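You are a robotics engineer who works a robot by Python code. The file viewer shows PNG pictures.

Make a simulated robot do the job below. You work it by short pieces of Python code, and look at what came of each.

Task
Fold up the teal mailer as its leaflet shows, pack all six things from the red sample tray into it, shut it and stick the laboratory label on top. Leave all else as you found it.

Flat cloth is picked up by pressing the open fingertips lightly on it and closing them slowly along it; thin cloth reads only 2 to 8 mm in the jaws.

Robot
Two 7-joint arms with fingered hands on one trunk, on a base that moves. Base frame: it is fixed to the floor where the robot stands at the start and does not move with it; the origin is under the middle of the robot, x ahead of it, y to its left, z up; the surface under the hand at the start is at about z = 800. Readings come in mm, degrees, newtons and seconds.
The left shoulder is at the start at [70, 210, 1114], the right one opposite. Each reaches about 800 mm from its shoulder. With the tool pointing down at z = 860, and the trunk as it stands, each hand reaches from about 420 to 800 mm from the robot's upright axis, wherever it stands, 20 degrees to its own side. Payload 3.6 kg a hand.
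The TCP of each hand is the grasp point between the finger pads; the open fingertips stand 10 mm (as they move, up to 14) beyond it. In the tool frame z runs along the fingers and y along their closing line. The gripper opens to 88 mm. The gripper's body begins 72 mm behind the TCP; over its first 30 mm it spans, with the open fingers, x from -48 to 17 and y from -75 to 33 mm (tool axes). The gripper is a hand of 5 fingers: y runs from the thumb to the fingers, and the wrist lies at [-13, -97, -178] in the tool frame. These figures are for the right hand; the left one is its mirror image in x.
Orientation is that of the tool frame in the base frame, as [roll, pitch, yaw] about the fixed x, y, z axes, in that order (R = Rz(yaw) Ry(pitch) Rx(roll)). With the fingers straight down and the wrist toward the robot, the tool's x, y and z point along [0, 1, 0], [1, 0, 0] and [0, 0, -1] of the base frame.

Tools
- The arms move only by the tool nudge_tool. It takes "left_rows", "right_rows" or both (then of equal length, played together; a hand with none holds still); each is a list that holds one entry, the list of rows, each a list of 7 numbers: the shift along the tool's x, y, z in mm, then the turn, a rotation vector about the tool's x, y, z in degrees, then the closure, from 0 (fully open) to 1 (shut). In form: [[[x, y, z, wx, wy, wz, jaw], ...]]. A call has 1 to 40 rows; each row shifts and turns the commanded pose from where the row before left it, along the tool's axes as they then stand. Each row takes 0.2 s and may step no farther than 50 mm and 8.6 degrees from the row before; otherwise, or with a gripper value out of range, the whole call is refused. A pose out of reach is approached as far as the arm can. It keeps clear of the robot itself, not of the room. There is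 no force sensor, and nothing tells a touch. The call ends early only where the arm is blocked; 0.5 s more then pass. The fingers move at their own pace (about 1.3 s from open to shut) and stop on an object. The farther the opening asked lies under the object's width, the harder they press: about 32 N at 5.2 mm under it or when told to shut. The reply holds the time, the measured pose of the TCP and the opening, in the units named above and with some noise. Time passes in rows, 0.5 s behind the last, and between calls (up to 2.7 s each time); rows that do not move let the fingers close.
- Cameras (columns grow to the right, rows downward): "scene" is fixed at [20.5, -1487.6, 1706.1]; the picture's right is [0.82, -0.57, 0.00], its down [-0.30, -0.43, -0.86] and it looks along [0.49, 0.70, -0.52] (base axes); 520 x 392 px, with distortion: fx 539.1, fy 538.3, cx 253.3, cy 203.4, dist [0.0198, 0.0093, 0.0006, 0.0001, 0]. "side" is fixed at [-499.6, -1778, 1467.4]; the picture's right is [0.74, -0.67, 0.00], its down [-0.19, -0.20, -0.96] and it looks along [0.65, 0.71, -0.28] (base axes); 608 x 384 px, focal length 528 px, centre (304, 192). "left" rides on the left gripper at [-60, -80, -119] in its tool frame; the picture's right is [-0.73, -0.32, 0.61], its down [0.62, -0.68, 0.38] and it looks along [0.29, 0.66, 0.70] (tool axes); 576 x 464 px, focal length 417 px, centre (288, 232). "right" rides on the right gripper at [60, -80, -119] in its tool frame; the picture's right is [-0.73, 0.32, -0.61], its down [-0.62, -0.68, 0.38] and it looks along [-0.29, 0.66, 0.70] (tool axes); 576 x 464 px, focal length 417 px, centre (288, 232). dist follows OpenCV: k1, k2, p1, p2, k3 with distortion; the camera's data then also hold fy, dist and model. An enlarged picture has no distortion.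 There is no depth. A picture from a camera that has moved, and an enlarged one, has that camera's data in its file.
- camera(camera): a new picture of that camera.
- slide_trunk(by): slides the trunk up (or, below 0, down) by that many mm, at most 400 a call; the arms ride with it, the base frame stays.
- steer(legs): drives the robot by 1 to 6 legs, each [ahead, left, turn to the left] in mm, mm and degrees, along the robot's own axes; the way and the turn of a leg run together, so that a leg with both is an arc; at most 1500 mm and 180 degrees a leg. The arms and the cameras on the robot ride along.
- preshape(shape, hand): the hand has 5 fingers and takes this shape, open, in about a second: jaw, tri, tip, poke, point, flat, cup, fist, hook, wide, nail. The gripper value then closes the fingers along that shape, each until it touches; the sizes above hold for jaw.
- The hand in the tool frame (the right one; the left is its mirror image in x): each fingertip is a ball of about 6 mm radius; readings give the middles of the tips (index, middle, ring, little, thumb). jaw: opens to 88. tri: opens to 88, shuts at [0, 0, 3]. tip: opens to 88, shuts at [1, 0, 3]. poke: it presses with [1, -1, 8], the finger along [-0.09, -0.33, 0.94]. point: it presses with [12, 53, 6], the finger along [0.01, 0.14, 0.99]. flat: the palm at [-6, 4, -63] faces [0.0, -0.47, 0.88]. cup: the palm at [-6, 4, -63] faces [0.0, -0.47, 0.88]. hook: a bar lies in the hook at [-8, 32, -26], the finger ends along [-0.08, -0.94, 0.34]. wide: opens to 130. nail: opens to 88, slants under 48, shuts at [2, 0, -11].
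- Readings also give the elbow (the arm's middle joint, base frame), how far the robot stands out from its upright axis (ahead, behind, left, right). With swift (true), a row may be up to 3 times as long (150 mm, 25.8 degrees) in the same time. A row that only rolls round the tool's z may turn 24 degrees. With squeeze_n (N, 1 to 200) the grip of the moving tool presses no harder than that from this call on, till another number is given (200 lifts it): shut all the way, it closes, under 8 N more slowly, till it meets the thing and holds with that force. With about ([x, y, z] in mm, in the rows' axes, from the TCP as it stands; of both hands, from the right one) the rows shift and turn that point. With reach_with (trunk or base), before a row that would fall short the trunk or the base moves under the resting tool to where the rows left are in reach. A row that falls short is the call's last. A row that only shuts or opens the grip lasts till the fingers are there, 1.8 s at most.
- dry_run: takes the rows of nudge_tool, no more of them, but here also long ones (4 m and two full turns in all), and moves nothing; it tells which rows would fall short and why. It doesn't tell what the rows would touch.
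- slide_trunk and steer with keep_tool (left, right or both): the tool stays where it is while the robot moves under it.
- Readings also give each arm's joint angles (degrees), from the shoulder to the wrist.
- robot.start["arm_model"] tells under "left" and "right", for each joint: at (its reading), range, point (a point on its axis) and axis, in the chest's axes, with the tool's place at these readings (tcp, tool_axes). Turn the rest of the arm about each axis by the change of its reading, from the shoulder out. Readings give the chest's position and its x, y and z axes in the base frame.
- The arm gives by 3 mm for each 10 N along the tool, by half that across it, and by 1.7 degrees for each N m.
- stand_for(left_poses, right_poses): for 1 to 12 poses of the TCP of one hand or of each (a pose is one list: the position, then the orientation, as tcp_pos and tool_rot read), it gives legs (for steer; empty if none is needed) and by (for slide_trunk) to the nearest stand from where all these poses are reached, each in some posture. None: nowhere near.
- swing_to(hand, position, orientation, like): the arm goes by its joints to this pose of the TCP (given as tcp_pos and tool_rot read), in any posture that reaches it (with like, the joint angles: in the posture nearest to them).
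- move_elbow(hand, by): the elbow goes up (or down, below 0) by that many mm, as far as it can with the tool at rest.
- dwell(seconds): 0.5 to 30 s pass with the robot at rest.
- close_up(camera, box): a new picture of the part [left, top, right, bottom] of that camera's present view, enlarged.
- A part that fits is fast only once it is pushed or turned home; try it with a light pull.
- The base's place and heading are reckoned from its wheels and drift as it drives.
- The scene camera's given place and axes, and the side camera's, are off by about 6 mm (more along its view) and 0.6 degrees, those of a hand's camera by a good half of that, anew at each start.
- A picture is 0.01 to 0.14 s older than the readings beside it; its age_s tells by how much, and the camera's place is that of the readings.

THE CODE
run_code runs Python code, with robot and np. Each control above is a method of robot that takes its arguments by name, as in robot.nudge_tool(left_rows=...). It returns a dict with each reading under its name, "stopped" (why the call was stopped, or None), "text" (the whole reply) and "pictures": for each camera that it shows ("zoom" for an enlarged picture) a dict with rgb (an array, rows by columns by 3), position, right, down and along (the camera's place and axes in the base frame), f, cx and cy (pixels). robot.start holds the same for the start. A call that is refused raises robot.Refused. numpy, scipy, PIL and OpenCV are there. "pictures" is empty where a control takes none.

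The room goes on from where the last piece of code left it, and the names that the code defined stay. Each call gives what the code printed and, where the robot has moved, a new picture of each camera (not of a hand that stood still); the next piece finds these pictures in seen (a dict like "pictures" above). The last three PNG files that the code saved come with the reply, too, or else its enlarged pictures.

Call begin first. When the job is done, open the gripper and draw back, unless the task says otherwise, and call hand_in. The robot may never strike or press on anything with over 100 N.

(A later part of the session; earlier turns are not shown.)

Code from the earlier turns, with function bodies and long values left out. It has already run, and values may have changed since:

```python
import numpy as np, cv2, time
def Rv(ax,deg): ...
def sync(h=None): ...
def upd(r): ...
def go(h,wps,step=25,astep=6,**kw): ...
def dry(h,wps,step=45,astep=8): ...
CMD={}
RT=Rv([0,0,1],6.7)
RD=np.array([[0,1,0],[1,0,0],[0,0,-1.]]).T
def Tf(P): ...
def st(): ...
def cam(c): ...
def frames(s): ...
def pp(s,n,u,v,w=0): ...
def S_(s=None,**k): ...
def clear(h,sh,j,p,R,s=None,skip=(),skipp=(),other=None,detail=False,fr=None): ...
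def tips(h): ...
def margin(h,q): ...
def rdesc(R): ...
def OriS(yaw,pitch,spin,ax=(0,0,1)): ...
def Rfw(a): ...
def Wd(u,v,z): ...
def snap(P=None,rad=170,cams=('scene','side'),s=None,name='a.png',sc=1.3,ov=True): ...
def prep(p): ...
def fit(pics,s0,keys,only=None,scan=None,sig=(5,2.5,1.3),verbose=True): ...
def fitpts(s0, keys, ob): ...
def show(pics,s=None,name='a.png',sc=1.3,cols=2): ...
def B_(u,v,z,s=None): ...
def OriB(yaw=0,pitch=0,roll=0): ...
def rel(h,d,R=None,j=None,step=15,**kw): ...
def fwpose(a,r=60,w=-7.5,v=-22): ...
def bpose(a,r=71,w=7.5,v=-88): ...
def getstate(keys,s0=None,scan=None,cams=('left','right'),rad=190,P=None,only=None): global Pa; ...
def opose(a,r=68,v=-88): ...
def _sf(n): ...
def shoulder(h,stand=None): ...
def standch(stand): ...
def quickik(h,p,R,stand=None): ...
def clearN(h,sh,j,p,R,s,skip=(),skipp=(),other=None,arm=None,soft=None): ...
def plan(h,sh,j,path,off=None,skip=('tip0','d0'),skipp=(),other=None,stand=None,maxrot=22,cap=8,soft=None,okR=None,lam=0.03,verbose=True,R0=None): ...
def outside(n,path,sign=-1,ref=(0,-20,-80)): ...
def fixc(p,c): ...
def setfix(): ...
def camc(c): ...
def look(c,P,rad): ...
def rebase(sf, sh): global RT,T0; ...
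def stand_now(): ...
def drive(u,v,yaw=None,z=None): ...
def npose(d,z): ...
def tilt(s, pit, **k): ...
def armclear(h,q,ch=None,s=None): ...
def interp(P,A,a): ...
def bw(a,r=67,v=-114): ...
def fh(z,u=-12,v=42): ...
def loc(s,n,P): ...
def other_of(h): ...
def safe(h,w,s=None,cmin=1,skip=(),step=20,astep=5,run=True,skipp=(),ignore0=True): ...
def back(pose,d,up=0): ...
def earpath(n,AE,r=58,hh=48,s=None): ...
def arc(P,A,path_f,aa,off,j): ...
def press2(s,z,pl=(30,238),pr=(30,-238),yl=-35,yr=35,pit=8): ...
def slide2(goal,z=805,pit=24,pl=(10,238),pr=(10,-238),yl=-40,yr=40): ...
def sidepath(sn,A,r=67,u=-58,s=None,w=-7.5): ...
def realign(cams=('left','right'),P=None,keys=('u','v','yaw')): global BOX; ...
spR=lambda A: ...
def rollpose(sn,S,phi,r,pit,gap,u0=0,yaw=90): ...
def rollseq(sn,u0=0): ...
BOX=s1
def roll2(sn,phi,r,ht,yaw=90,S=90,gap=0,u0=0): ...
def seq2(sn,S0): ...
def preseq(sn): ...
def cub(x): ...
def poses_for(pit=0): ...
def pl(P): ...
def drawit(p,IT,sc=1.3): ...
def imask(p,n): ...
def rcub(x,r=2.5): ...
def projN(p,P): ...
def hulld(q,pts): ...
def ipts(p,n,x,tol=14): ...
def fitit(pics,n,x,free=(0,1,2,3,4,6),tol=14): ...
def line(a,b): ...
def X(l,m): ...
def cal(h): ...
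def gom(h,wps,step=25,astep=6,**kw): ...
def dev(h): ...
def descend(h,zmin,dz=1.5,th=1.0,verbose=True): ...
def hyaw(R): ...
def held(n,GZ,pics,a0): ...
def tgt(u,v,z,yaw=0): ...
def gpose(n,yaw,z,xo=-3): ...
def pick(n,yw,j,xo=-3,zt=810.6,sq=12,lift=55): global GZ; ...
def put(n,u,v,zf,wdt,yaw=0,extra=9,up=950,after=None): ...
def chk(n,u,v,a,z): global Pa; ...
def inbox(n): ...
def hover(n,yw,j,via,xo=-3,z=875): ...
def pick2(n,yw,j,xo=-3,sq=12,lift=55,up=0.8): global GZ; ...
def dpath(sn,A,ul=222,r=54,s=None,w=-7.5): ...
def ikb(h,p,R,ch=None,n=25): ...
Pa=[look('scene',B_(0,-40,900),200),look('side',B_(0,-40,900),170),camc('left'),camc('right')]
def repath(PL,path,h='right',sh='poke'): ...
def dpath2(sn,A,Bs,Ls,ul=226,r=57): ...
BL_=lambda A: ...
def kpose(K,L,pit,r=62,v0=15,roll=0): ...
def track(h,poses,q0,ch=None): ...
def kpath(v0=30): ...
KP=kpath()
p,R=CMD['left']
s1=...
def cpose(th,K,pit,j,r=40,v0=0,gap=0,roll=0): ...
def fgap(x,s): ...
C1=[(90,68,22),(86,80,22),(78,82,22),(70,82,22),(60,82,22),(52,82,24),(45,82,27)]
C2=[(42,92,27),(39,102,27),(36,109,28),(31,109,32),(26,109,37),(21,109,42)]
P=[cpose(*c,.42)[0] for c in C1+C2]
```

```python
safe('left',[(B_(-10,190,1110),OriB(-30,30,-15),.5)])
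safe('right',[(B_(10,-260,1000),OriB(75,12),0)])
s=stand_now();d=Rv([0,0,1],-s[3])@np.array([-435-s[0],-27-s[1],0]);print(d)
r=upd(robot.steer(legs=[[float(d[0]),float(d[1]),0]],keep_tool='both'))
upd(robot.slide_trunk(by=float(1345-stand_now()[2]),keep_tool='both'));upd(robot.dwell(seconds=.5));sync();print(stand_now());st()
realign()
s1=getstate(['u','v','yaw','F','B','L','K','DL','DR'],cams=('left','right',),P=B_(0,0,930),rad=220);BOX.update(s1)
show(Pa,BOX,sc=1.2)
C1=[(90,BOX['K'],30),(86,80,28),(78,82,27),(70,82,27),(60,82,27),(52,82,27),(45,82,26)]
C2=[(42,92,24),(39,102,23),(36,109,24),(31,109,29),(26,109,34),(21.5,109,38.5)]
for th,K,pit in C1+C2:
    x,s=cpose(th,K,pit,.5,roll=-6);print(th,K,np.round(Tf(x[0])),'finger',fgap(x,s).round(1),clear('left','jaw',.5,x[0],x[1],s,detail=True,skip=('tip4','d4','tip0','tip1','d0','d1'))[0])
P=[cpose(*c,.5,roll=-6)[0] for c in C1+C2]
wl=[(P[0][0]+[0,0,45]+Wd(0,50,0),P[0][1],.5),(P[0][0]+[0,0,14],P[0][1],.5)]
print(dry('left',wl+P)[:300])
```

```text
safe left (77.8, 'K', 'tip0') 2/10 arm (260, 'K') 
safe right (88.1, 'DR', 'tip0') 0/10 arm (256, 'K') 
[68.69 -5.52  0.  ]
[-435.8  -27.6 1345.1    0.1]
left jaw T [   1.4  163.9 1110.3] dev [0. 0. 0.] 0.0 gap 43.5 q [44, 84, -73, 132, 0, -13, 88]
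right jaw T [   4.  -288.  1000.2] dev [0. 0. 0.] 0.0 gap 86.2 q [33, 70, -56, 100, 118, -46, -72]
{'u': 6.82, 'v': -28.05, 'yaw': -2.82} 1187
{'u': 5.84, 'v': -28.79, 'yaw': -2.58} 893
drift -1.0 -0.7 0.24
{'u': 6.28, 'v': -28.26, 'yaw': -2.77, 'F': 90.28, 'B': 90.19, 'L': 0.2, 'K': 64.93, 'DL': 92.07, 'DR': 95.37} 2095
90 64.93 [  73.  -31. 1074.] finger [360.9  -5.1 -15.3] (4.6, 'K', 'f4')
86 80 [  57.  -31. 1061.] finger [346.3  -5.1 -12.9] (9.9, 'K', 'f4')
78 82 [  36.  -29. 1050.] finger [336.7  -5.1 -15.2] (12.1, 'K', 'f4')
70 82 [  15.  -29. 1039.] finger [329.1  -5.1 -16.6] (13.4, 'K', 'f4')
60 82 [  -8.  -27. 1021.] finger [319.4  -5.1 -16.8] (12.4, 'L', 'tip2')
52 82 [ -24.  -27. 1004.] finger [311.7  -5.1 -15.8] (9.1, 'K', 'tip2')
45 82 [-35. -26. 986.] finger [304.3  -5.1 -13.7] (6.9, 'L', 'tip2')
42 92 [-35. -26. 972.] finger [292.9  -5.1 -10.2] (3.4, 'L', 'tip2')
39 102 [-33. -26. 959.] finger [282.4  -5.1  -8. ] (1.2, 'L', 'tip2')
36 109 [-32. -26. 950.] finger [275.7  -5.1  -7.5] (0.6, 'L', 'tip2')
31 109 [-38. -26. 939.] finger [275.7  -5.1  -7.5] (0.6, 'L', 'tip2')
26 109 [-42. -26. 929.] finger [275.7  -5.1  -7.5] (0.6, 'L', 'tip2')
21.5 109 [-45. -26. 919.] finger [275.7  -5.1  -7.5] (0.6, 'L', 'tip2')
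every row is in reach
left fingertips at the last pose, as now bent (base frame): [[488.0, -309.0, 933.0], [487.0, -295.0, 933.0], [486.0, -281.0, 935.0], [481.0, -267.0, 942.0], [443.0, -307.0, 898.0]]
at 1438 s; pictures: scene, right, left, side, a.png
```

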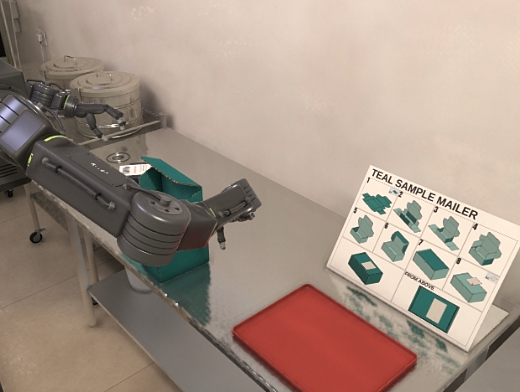

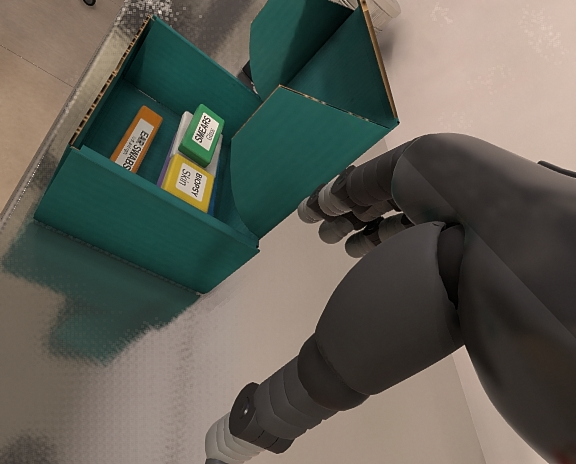

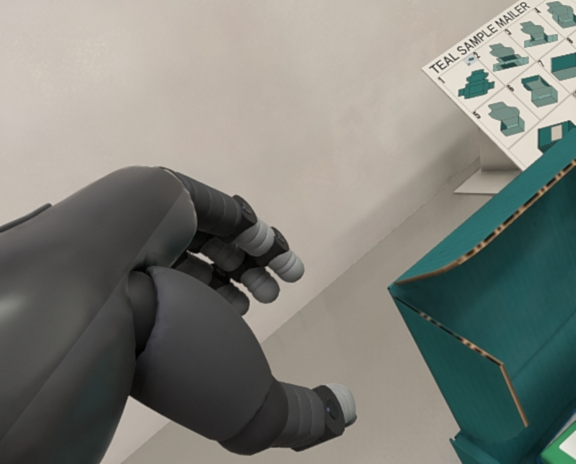

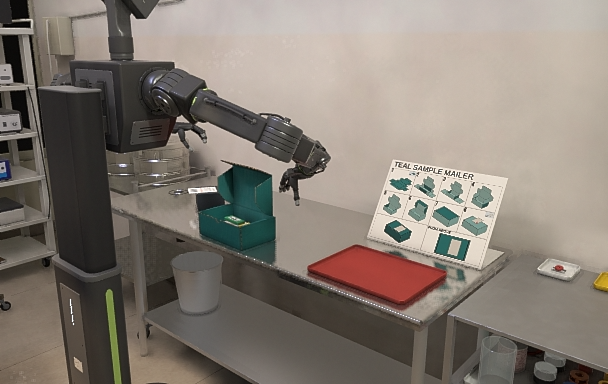

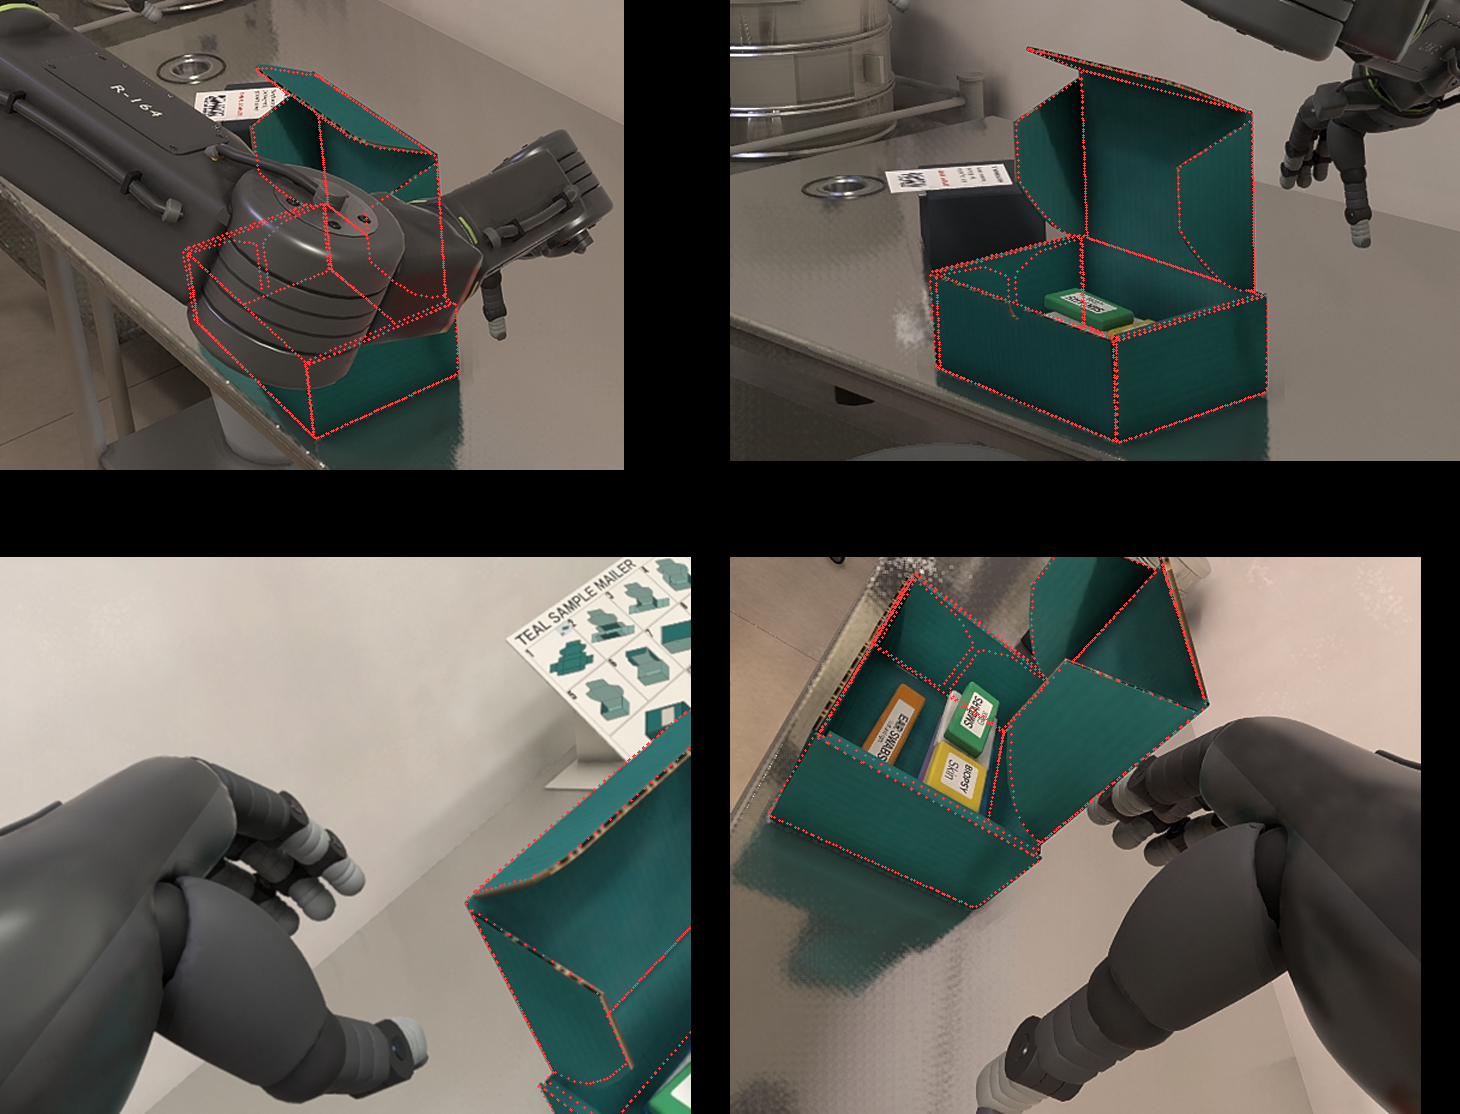

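```python
safe('left',wl);cal('left')
gom('left',P[:4],3,3,squeeze_n=12);st()
s1=getstate(['u','v','yaw','B','L','K','DL','DR'],S_(BOX,L=20,K=82),scan={'L':range(5,35,2),'K':range(60,100,2)},cams=('left','right',),P=B_(0,0,920),rad=190)
print(loc(s1,'K',tips('left')[4]).round(1));show(Pa,s1,sc=1.2)
```

```text
safe left (13.1, 'K', 'tip4') 28/29 arm (127, 'K') 
left jaw T [  15.9  -28.4 1038.3] dev [ 1.1 -1.8  0.9] 0.5 gap 44.8 q [8, 14, -50, 123, -29, -71, 52]
right jaw T [   3.2 -287.6 1001.9] dev [-0.6 -0.3  1.7] 0.1 gap 86.2 q [33, 70, -56, 100, 118, -46, -72]
{'u': 6.34, 'v': -27.53, 'yaw': -2.75, 'B': 88.98, 'L': 24.96, 'K': 78.03, 'DL': 92.03, 'DR': 94.47} 1495
[341.2  -0.7  -7.4]
at 1448 s; pictures: scene, left, side, a.png
```

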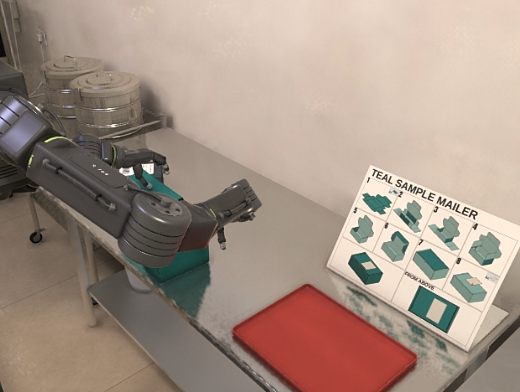

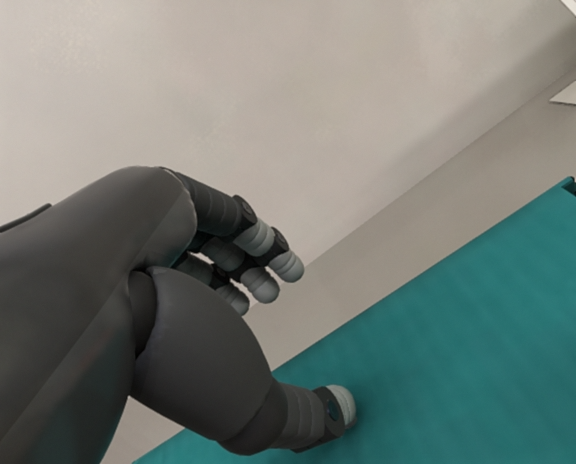

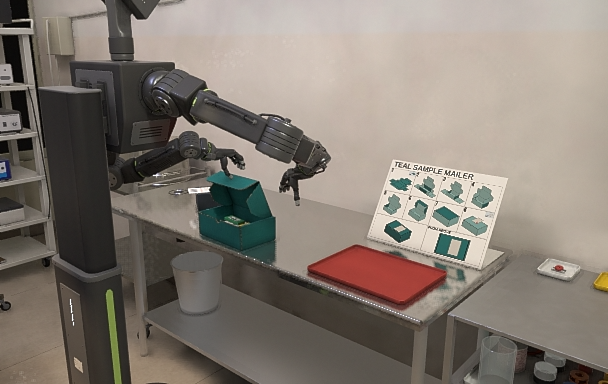

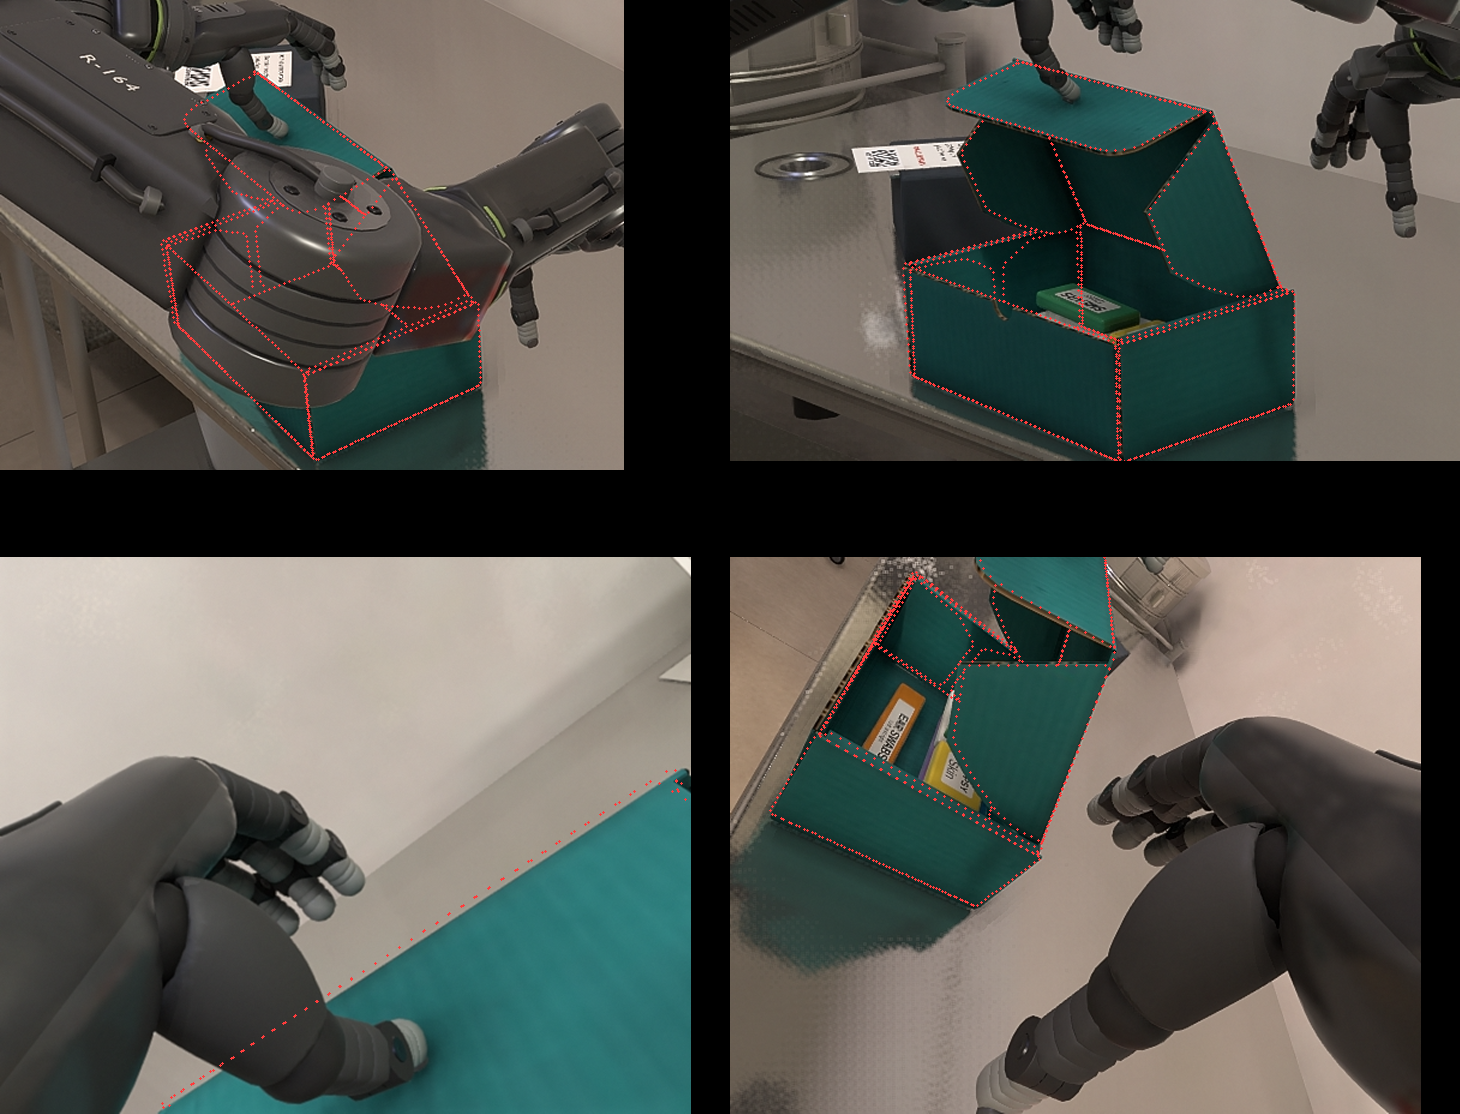

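```python
gom('left',P[4:7],3,3);st()
s1=getstate(['u','v','yaw','B','L','K','DL','DR'],S_(s1,L=47,K=82),scan={'L':range(35,60,2),'K':range(60,100,2)},cams=('left','right',),P=B_(0,0,900),rad=170)
print(loc(s1,'K',tips('left')[4]).round(1),loc(s1,'L',tips('left')[0]).round(1));show(Pa,s1,sc=1.2)
```

```text
left jaw T [-35.2 -23.2 985.6] dev [0.2 1.  0.6] 0.2 gap 43.6 q [-1, 18, -54, 122, -39, -65, 61]
right jaw T [   3.1 -287.6 1001.9] dev [-0.8 -0.4  1.7] 0.1 gap 86.2 q [33, 70, -56, 100, 118, -46, -72]
{'u': 6.06, 'v': -27.4, 'yaw': -2.66, 'B': 88.47, 'L': 48.81, 'K': 77.99, 'DL': 92.04, 'DR': 94.56} 1255
[347.8   2.   -6.7] [304.2  -3.4 -17.1]
at 1453 s; pictures: scene, left, side, a.png
```

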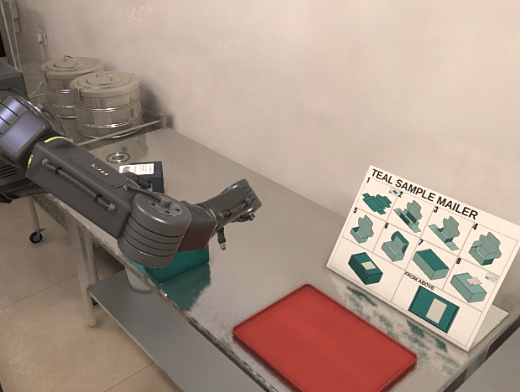

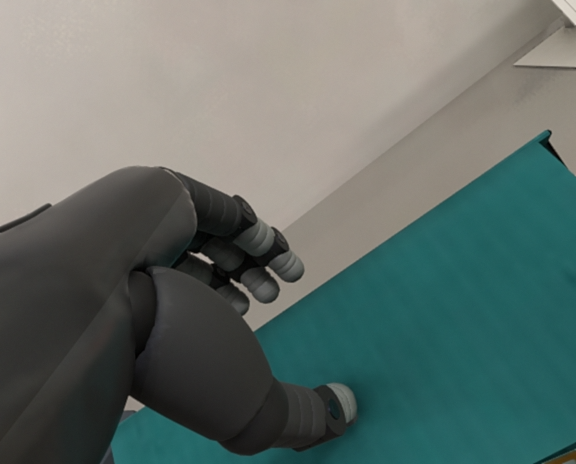

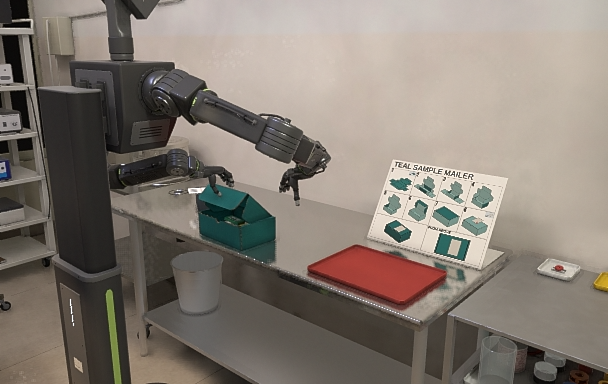

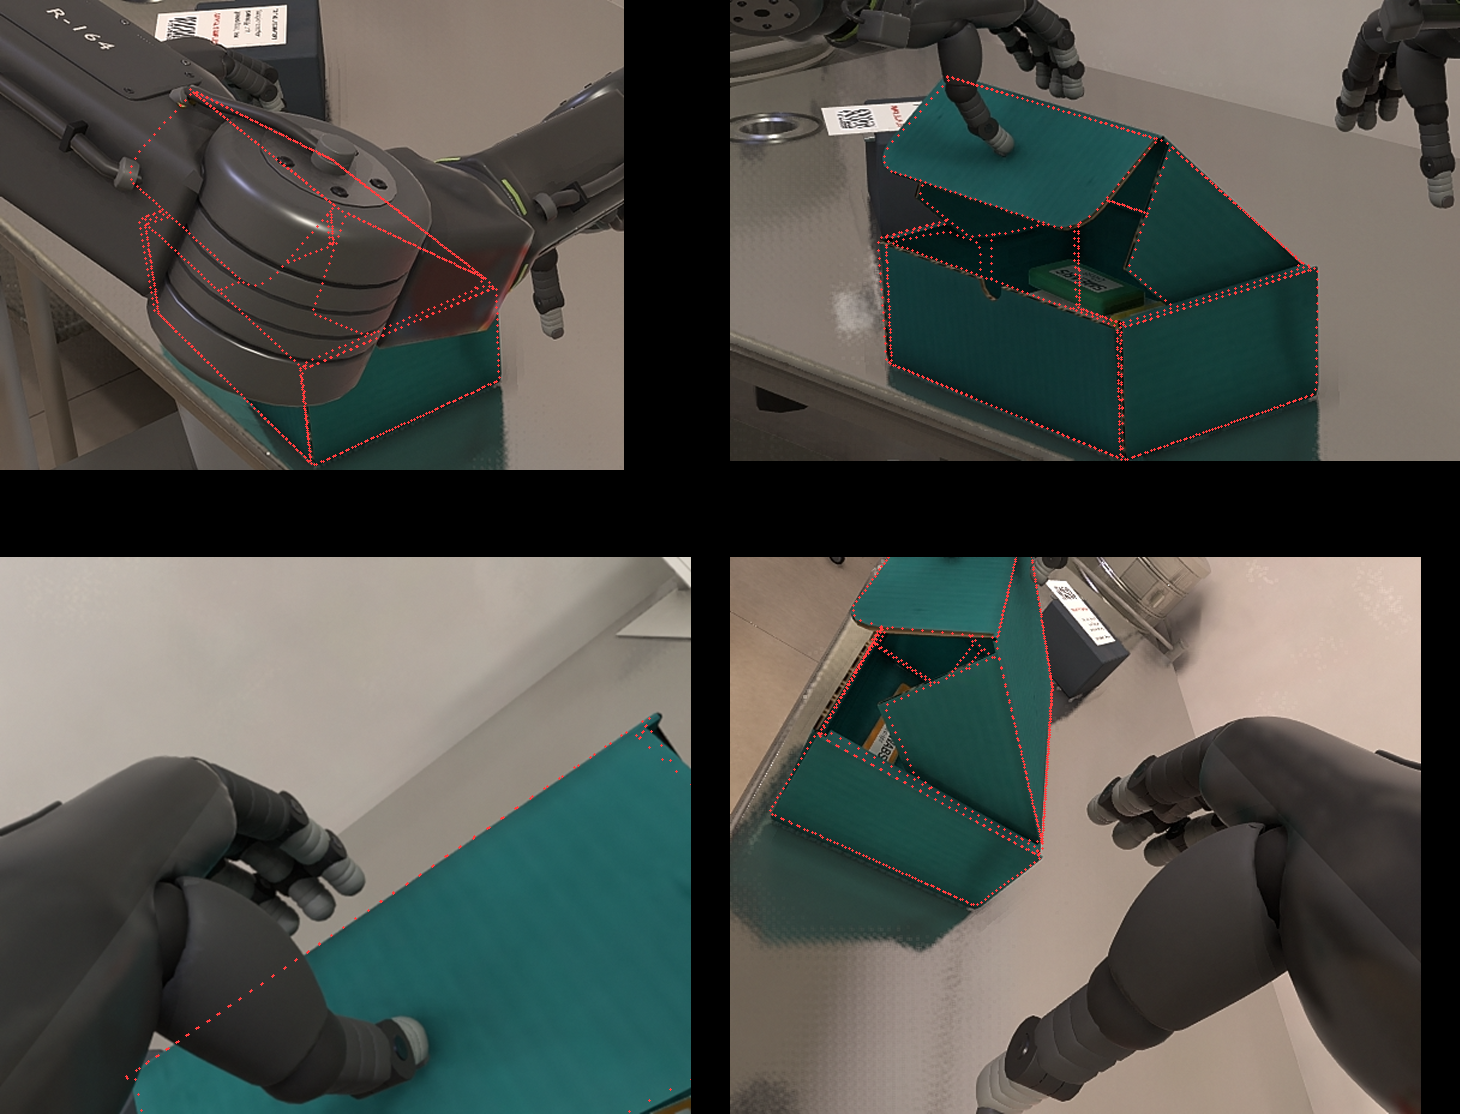

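```python
BOX.update(s1)
oth=other_of('right')
for yw in (84,87):
    print(yw,[(u,clear('right','jaw',0,B_(u,0,868),OriB(yw,0),BOX,other=oth,detail=True)[0]) for u in (89,91,93)])
Rb_=OriB(85,0)
wr=[(B_(100,-190,990),OriB(82,5),0),(B_(115,-20,935),Rb_,0),(B_(104,0,868),Rb_,0)]
safe('right',wr,step=15);cal('right');st()
Pa=[look('scene',B_(40,0,900),170),look('side',B_(20,0,900),150),camc('left'),camc('right')]
show(Pa,BOX,sc=1.2)
```

```text
84 [(89, (-3.9, 'B', 'f4')), (91, (-1.9, 'B', 'f4')), (93, (0.1, 'B', 'f4'))]
87 [(89, (-2.3, 'B', 'f0')), (91, (-0.3, 'B', 'f0')), (93, (1.7, 'L', 'f0'))]
safe right (11.9, 'L', 'f4') 46/47 arm (79, 'L') 
left jaw T [-35.4 -23.7 985.2] dev [0.1 0.5 0.2] 0.3 gap 43.9 q [-1, 18, -54, 122, -39, -66, 61]
right jaw T [109.9 -32.7 867.5] dev [-0.1 -0.5 -0.5] 0.3 gap 86.2 q [51, 11, -72, 48, 89, -49, -64]
at 1459 s; pictures: scene, right, side, a.png
```

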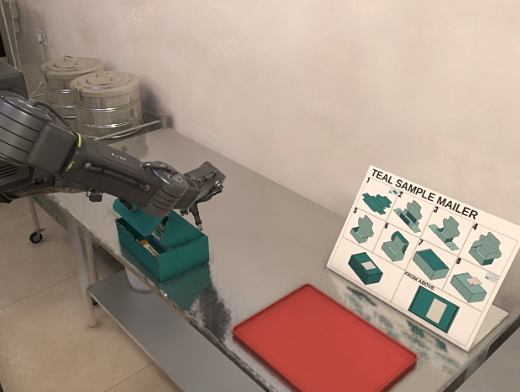

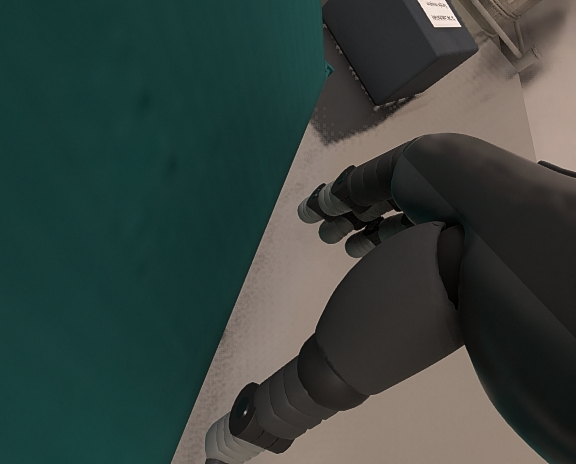

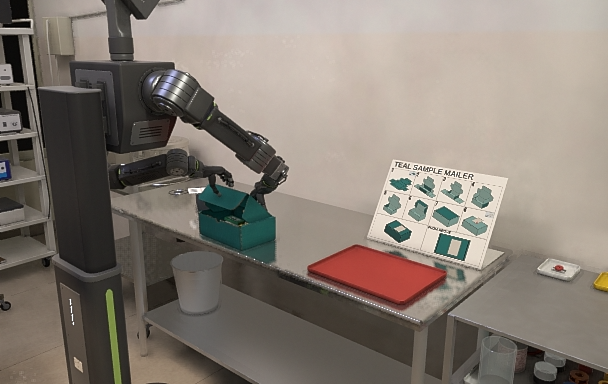

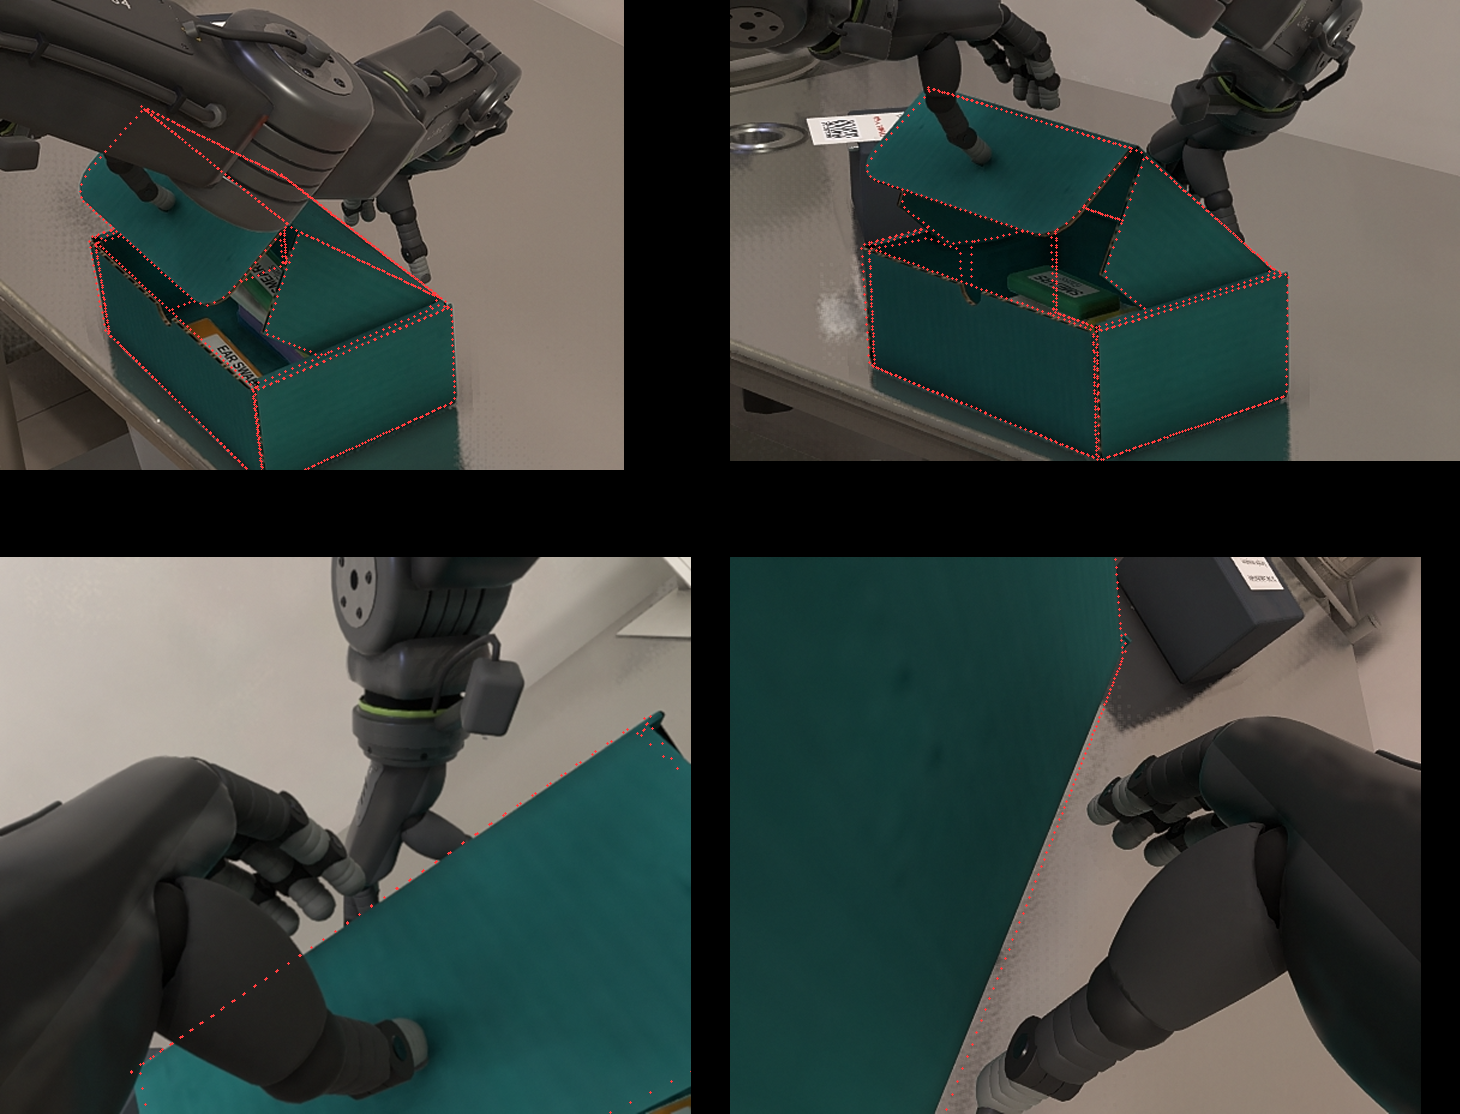

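```python
gom('right',[(B_(91,0,868),OriB(87,0),0)],4);st()
P2=[cpose(*c,.5,roll=-6)[0] for c in [(41.5,90,24),(39.5,100,23),(37.5,108,22.5)]]
gom('left',P2,2.5,3);st()
s1=getstate(['u','v','yaw','B','L','K','F'],S_(BOX,L=54,K=105),scan={'L':range(44,66,2),'K':range(85,120,2)},cams=('left','right',),P=B_(0,0,900),rad=150)
print(loc(s1,'K',tips('left')[4]).round(1),loc(s1,'L',tips('left')[0]).round(1),'tip in F',loc(s1,'F',pp(s1,'K',387,0)).round(1));show(Pa,s1,sc=1.2)
```

```text
left jaw T [-35.4 -23.6 985.1] dev [0.1 0.6 0.1] 0.3 gap 43.6 q [-1, 18, -54, 122, -39, -66, 61]
right jaw T [ 97.1 -29.7 868. ] dev [ 0.   1.4 -0.5] 0.3 gap 86.2 q [50, 13, -72, 52, 88, -50, -63]
left jaw T [-32.  -24.1 952.4] dev [-2.7 -0.4  0.9] 0.2 gap 43.6 q [-1, 17, -53, 117, -37, -63, 62]
right jaw T [ 97.2 -29.7 868.5] dev [0.1 1.4 0. ] 0.3 gap 86.2 q [50, 13, -72, 52, 88, -50, -63]
{'u': 8.41, 'v': -25.92, 'yaw': -2.48, 'B': 89.35, 'L': 55.93, 'K': 98.44, 'F': 89.86} 1125
[347.1  -0.2  -4. ] [278.3  -5.7  -9.9] tip in F [-176.4    0.    -2.2]
at 1465 s; pictures: scene, right, left, side, a.png
```

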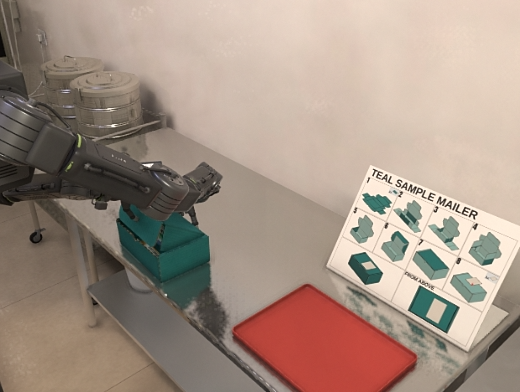

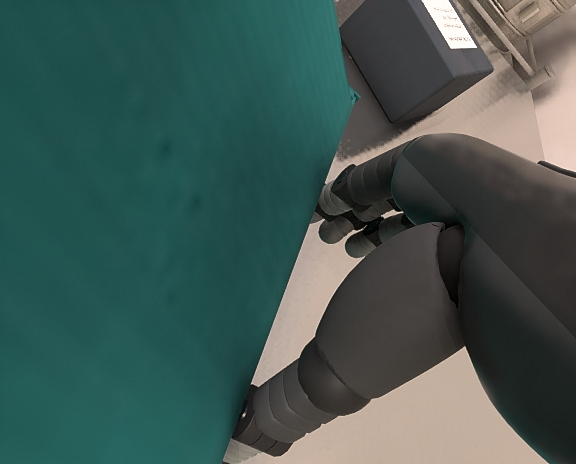

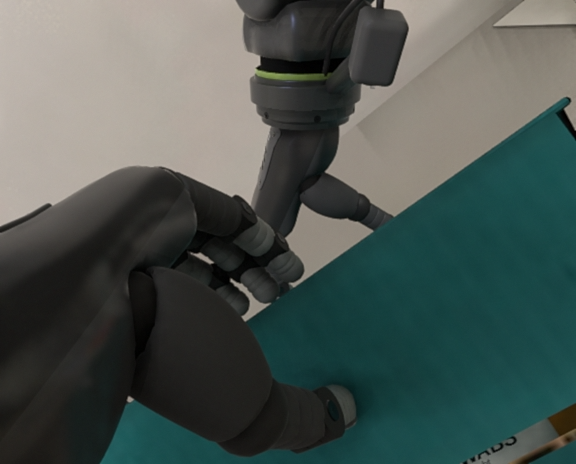

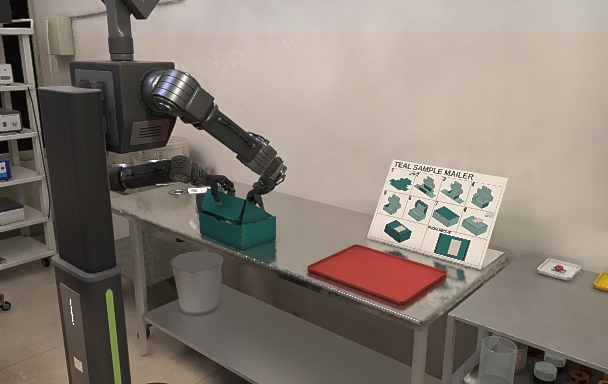

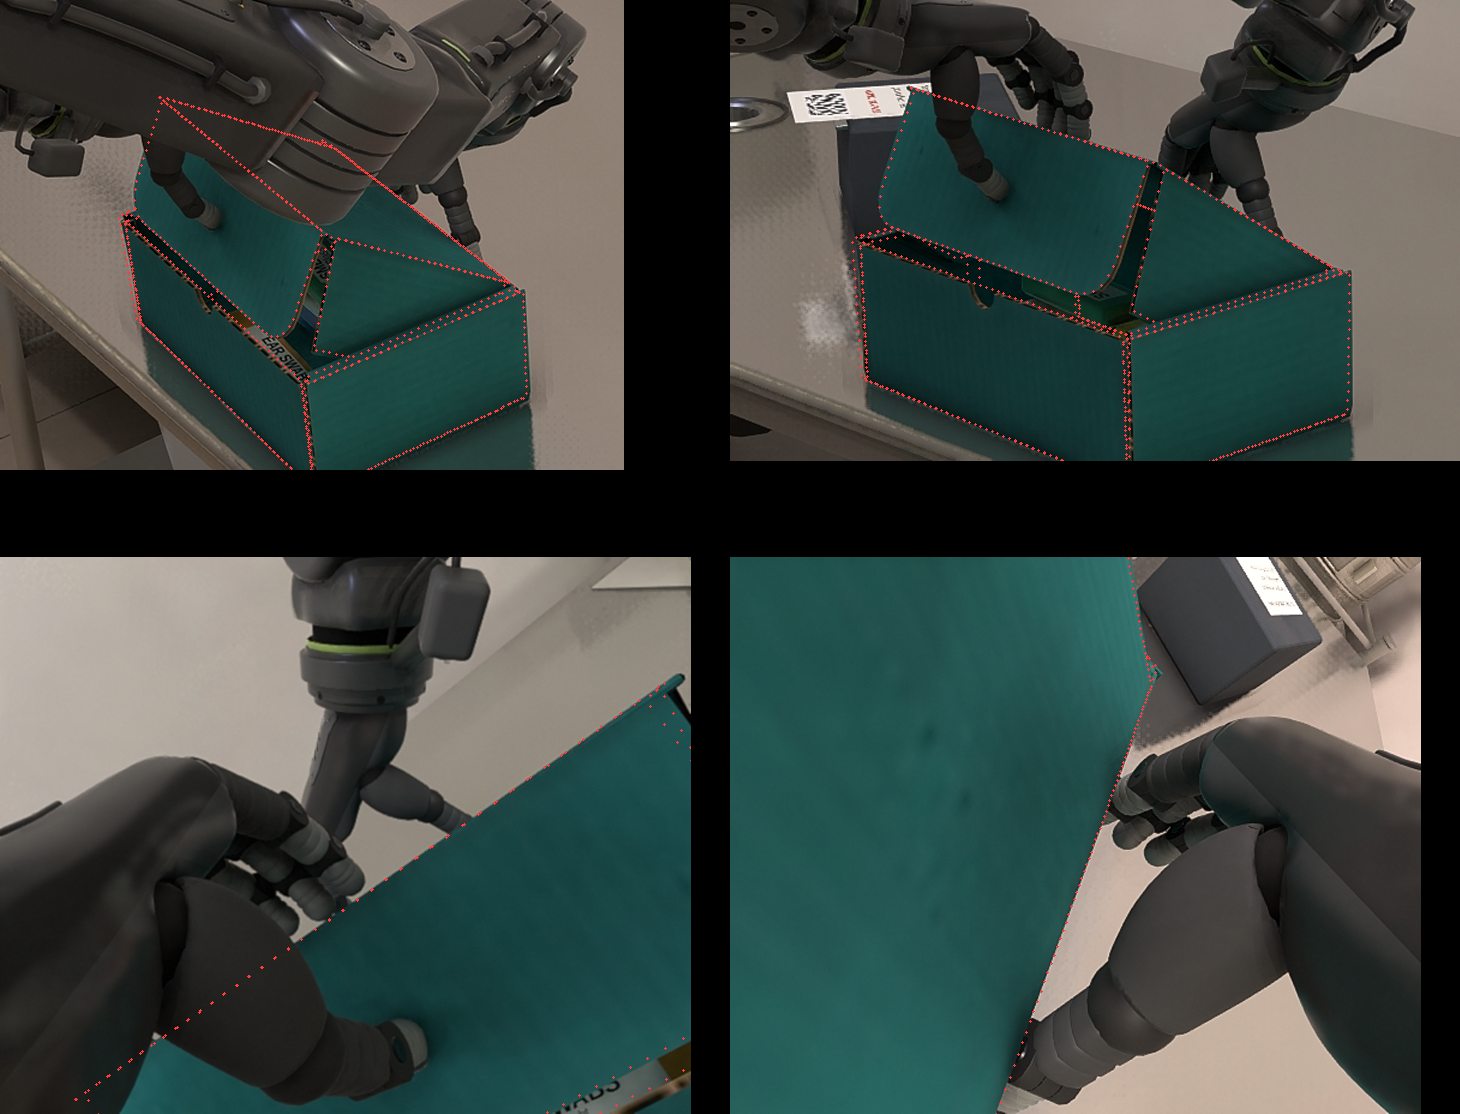

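```python
BOX.update({k:s1[k] for k in ('u','v','yaw','B')})
nK=frames(s1)['K'][0][:,2];print(nK@RT)
go('left',[(CMD['left'][0]+nK*4.5+Wd(0.8,0,0.5),None,None)],1.5);st()
s1=getstate(['u','v','yaw','B','L','K','F'],S_(s1,K=105),scan={'L':range(44,66,2),'K':range(85,120,2)},cams=('left','right',),P=B_(-20,0,900),rad=130)
print(loc(s1,'K',tips('left')[4]).round(1),loc(s1,'L',tips('left')[0]).round(1),'tip in F',loc(s1,'F',pp(s1,'K',387,0)).round(1));show(Pa,s1,sc=1.2)
```

```text
[ 0.9  -0.04 -0.44]
left jaw T [-26.6 -23.2 950.3] dev [-2.2  0.6  0.2] 0.2 gap 43.6 q [0, 17, -53, 116, -36, -63, 61]
right jaw T [ 97.2 -29.7 868.5] dev [0.1 1.4 0. ] 0.2 gap 74.5 q [50, 13, -72, 52, 88, -50, -63]
{'u': 8.98, 'v': -26.41, 'yaw': -2.38, 'B': 89.42, 'L': 56.23, 'K': 106.9, 'F': 89.27} 983
[345.7   1.5  -4.2] [273.1  -4.1 -11.6] tip in F [-171.1   -0.     9.1]
at 1468 s; pictures: scene, right, left, side, a.png
```

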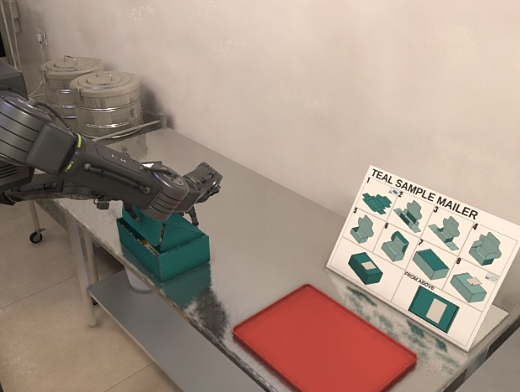

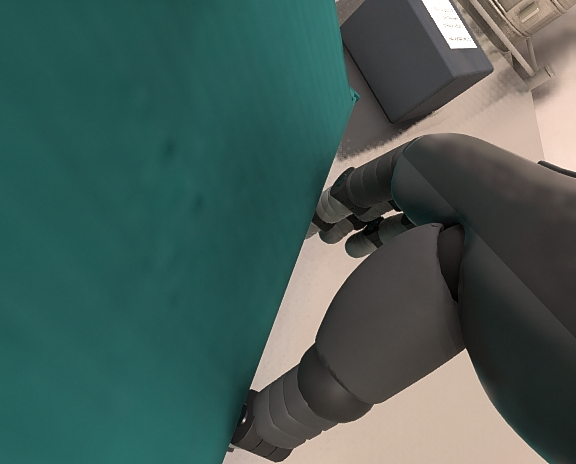

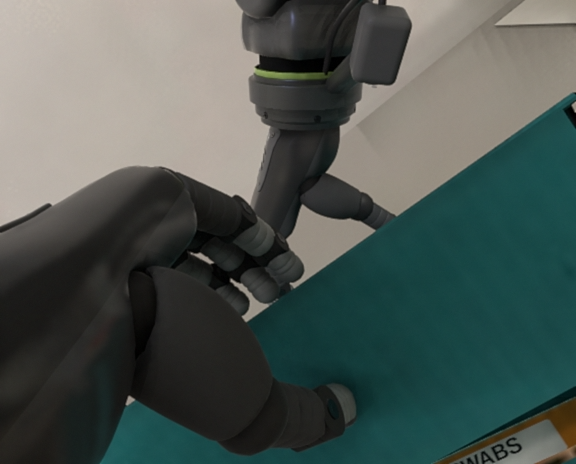

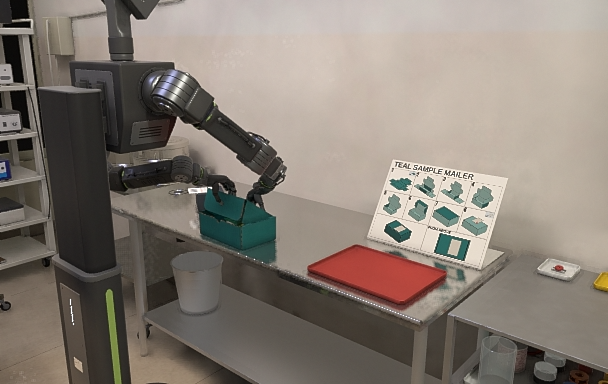

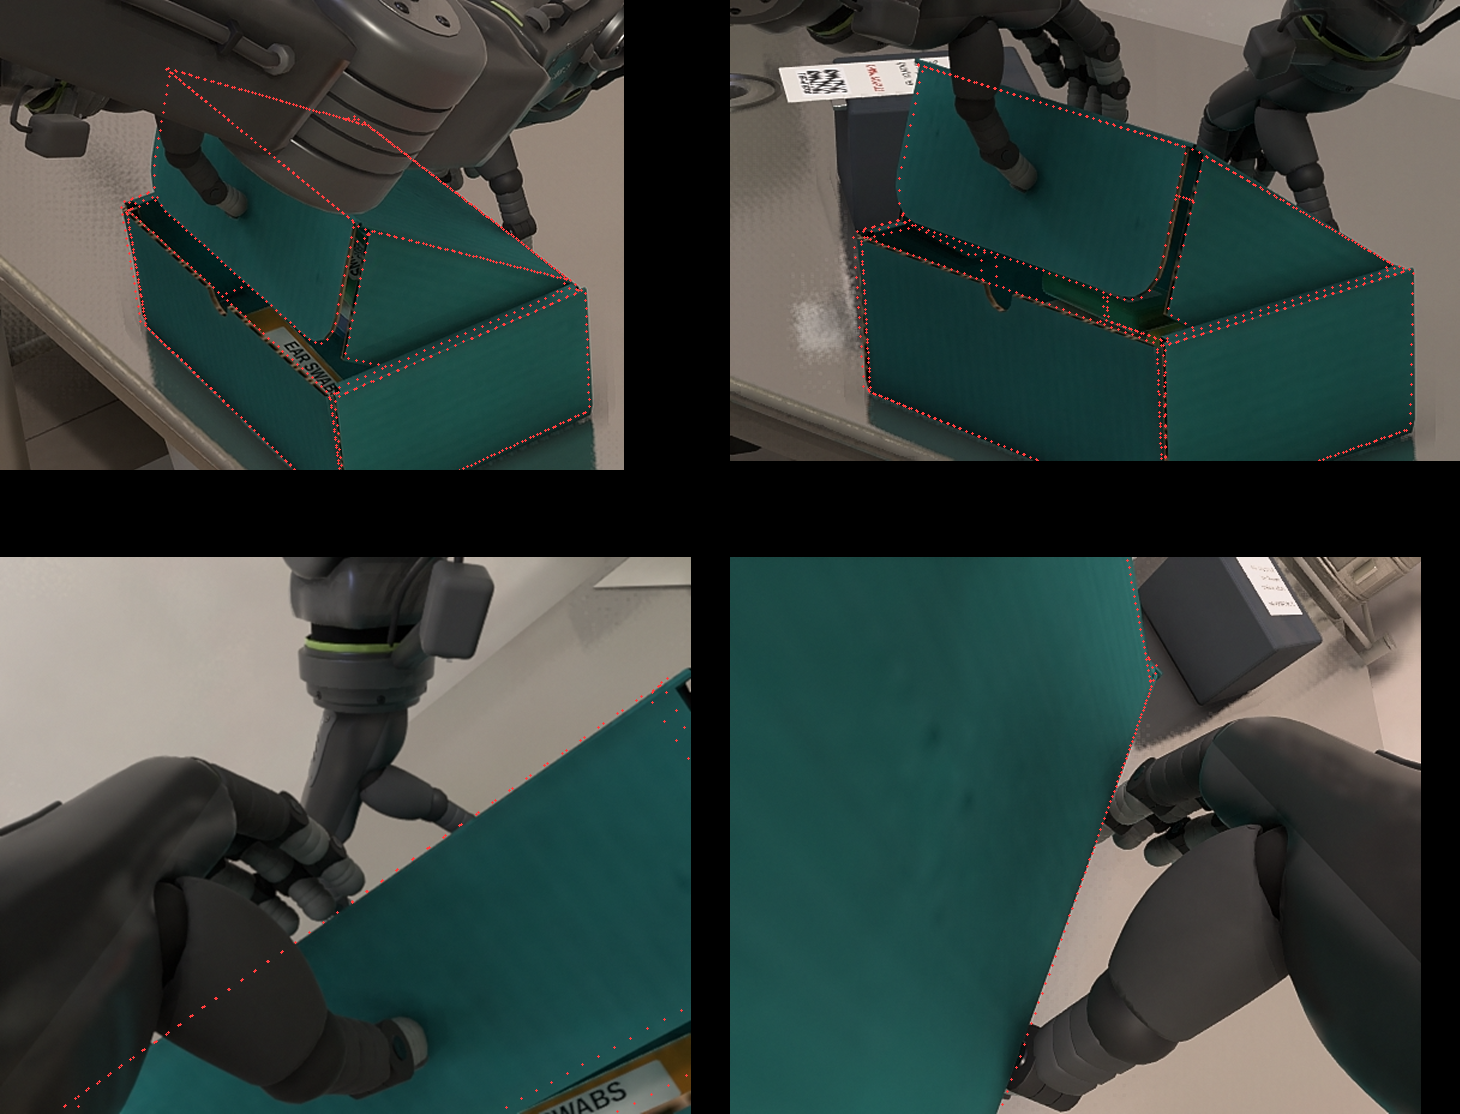

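```python
BOX.update({k:s1[k] for k in ('u','v','yaw','B')})
def about_hinge(pose,angs,s=None):
    s=s or BOX;H=pp(s,'B',160,0);ax=frames(s)['base'][0]@np.array([0,-1.,0])
    return [(H+Rv(ax,a)@(pose[0]-H),Rv(ax,a)@pose[1],None) for a in angs]
w=about_hinge(CMD['left'],[3,6,9,12,15]);print([np.round(Tf(x[0])).tolist() for x in w]);print(dry('left',w)[:60])
go('left',w,2.5,2);st()
s1=getstate(['u','v','yaw','B','L','K','F'],S_(s1,L=70),scan={'L':range(56,80,2)},cams=('left','right',),P=B_(-20,0,880),rad=130)
print(loc(s1,'K',tips('left')[4]).round(1),loc(s1,'L',tips('left')[0]).round(1),'tip in F',loc(s1,'F',pp(s1,'K',387,0)).round(1));show(Pa,s1,sc=1.2)
```

```text
[[-28.0, -24.0, 944.0], [-31.0, -24.0, 938.0], [-33.0, -23.0, 932.0], [-36.0, -23.0, 925.0], [-38.0, -23.0, 919.0]]
every row is in reach
left fingertips at the last pose, as n
left jaw T [-39.7 -23.1 919.4] dev [-2.1  0.2  0.4] 0.3 gap 44.3 q [-6, 18, -56, 105, -68, -51, 86]
right jaw T [ 97.4 -29.9 868.3] dev [ 0.4  1.2 -0.2] 0.2 gap 74.5 q [50, 13, -72, 52, 88, -50, -64]
{'u': 9.8, 'v': -26.67, 'yaw': -2.34, 'B': 90.27, 'L': 67.86, 'K': 109.66, 'F': 88.03} 1224
[351.2   1.4  -5.9] [273.3  -4.2  -7.5] tip in F [-138.5   -0.    13.6]
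at 1474 s; pictures: scene, left, side, a.png
```

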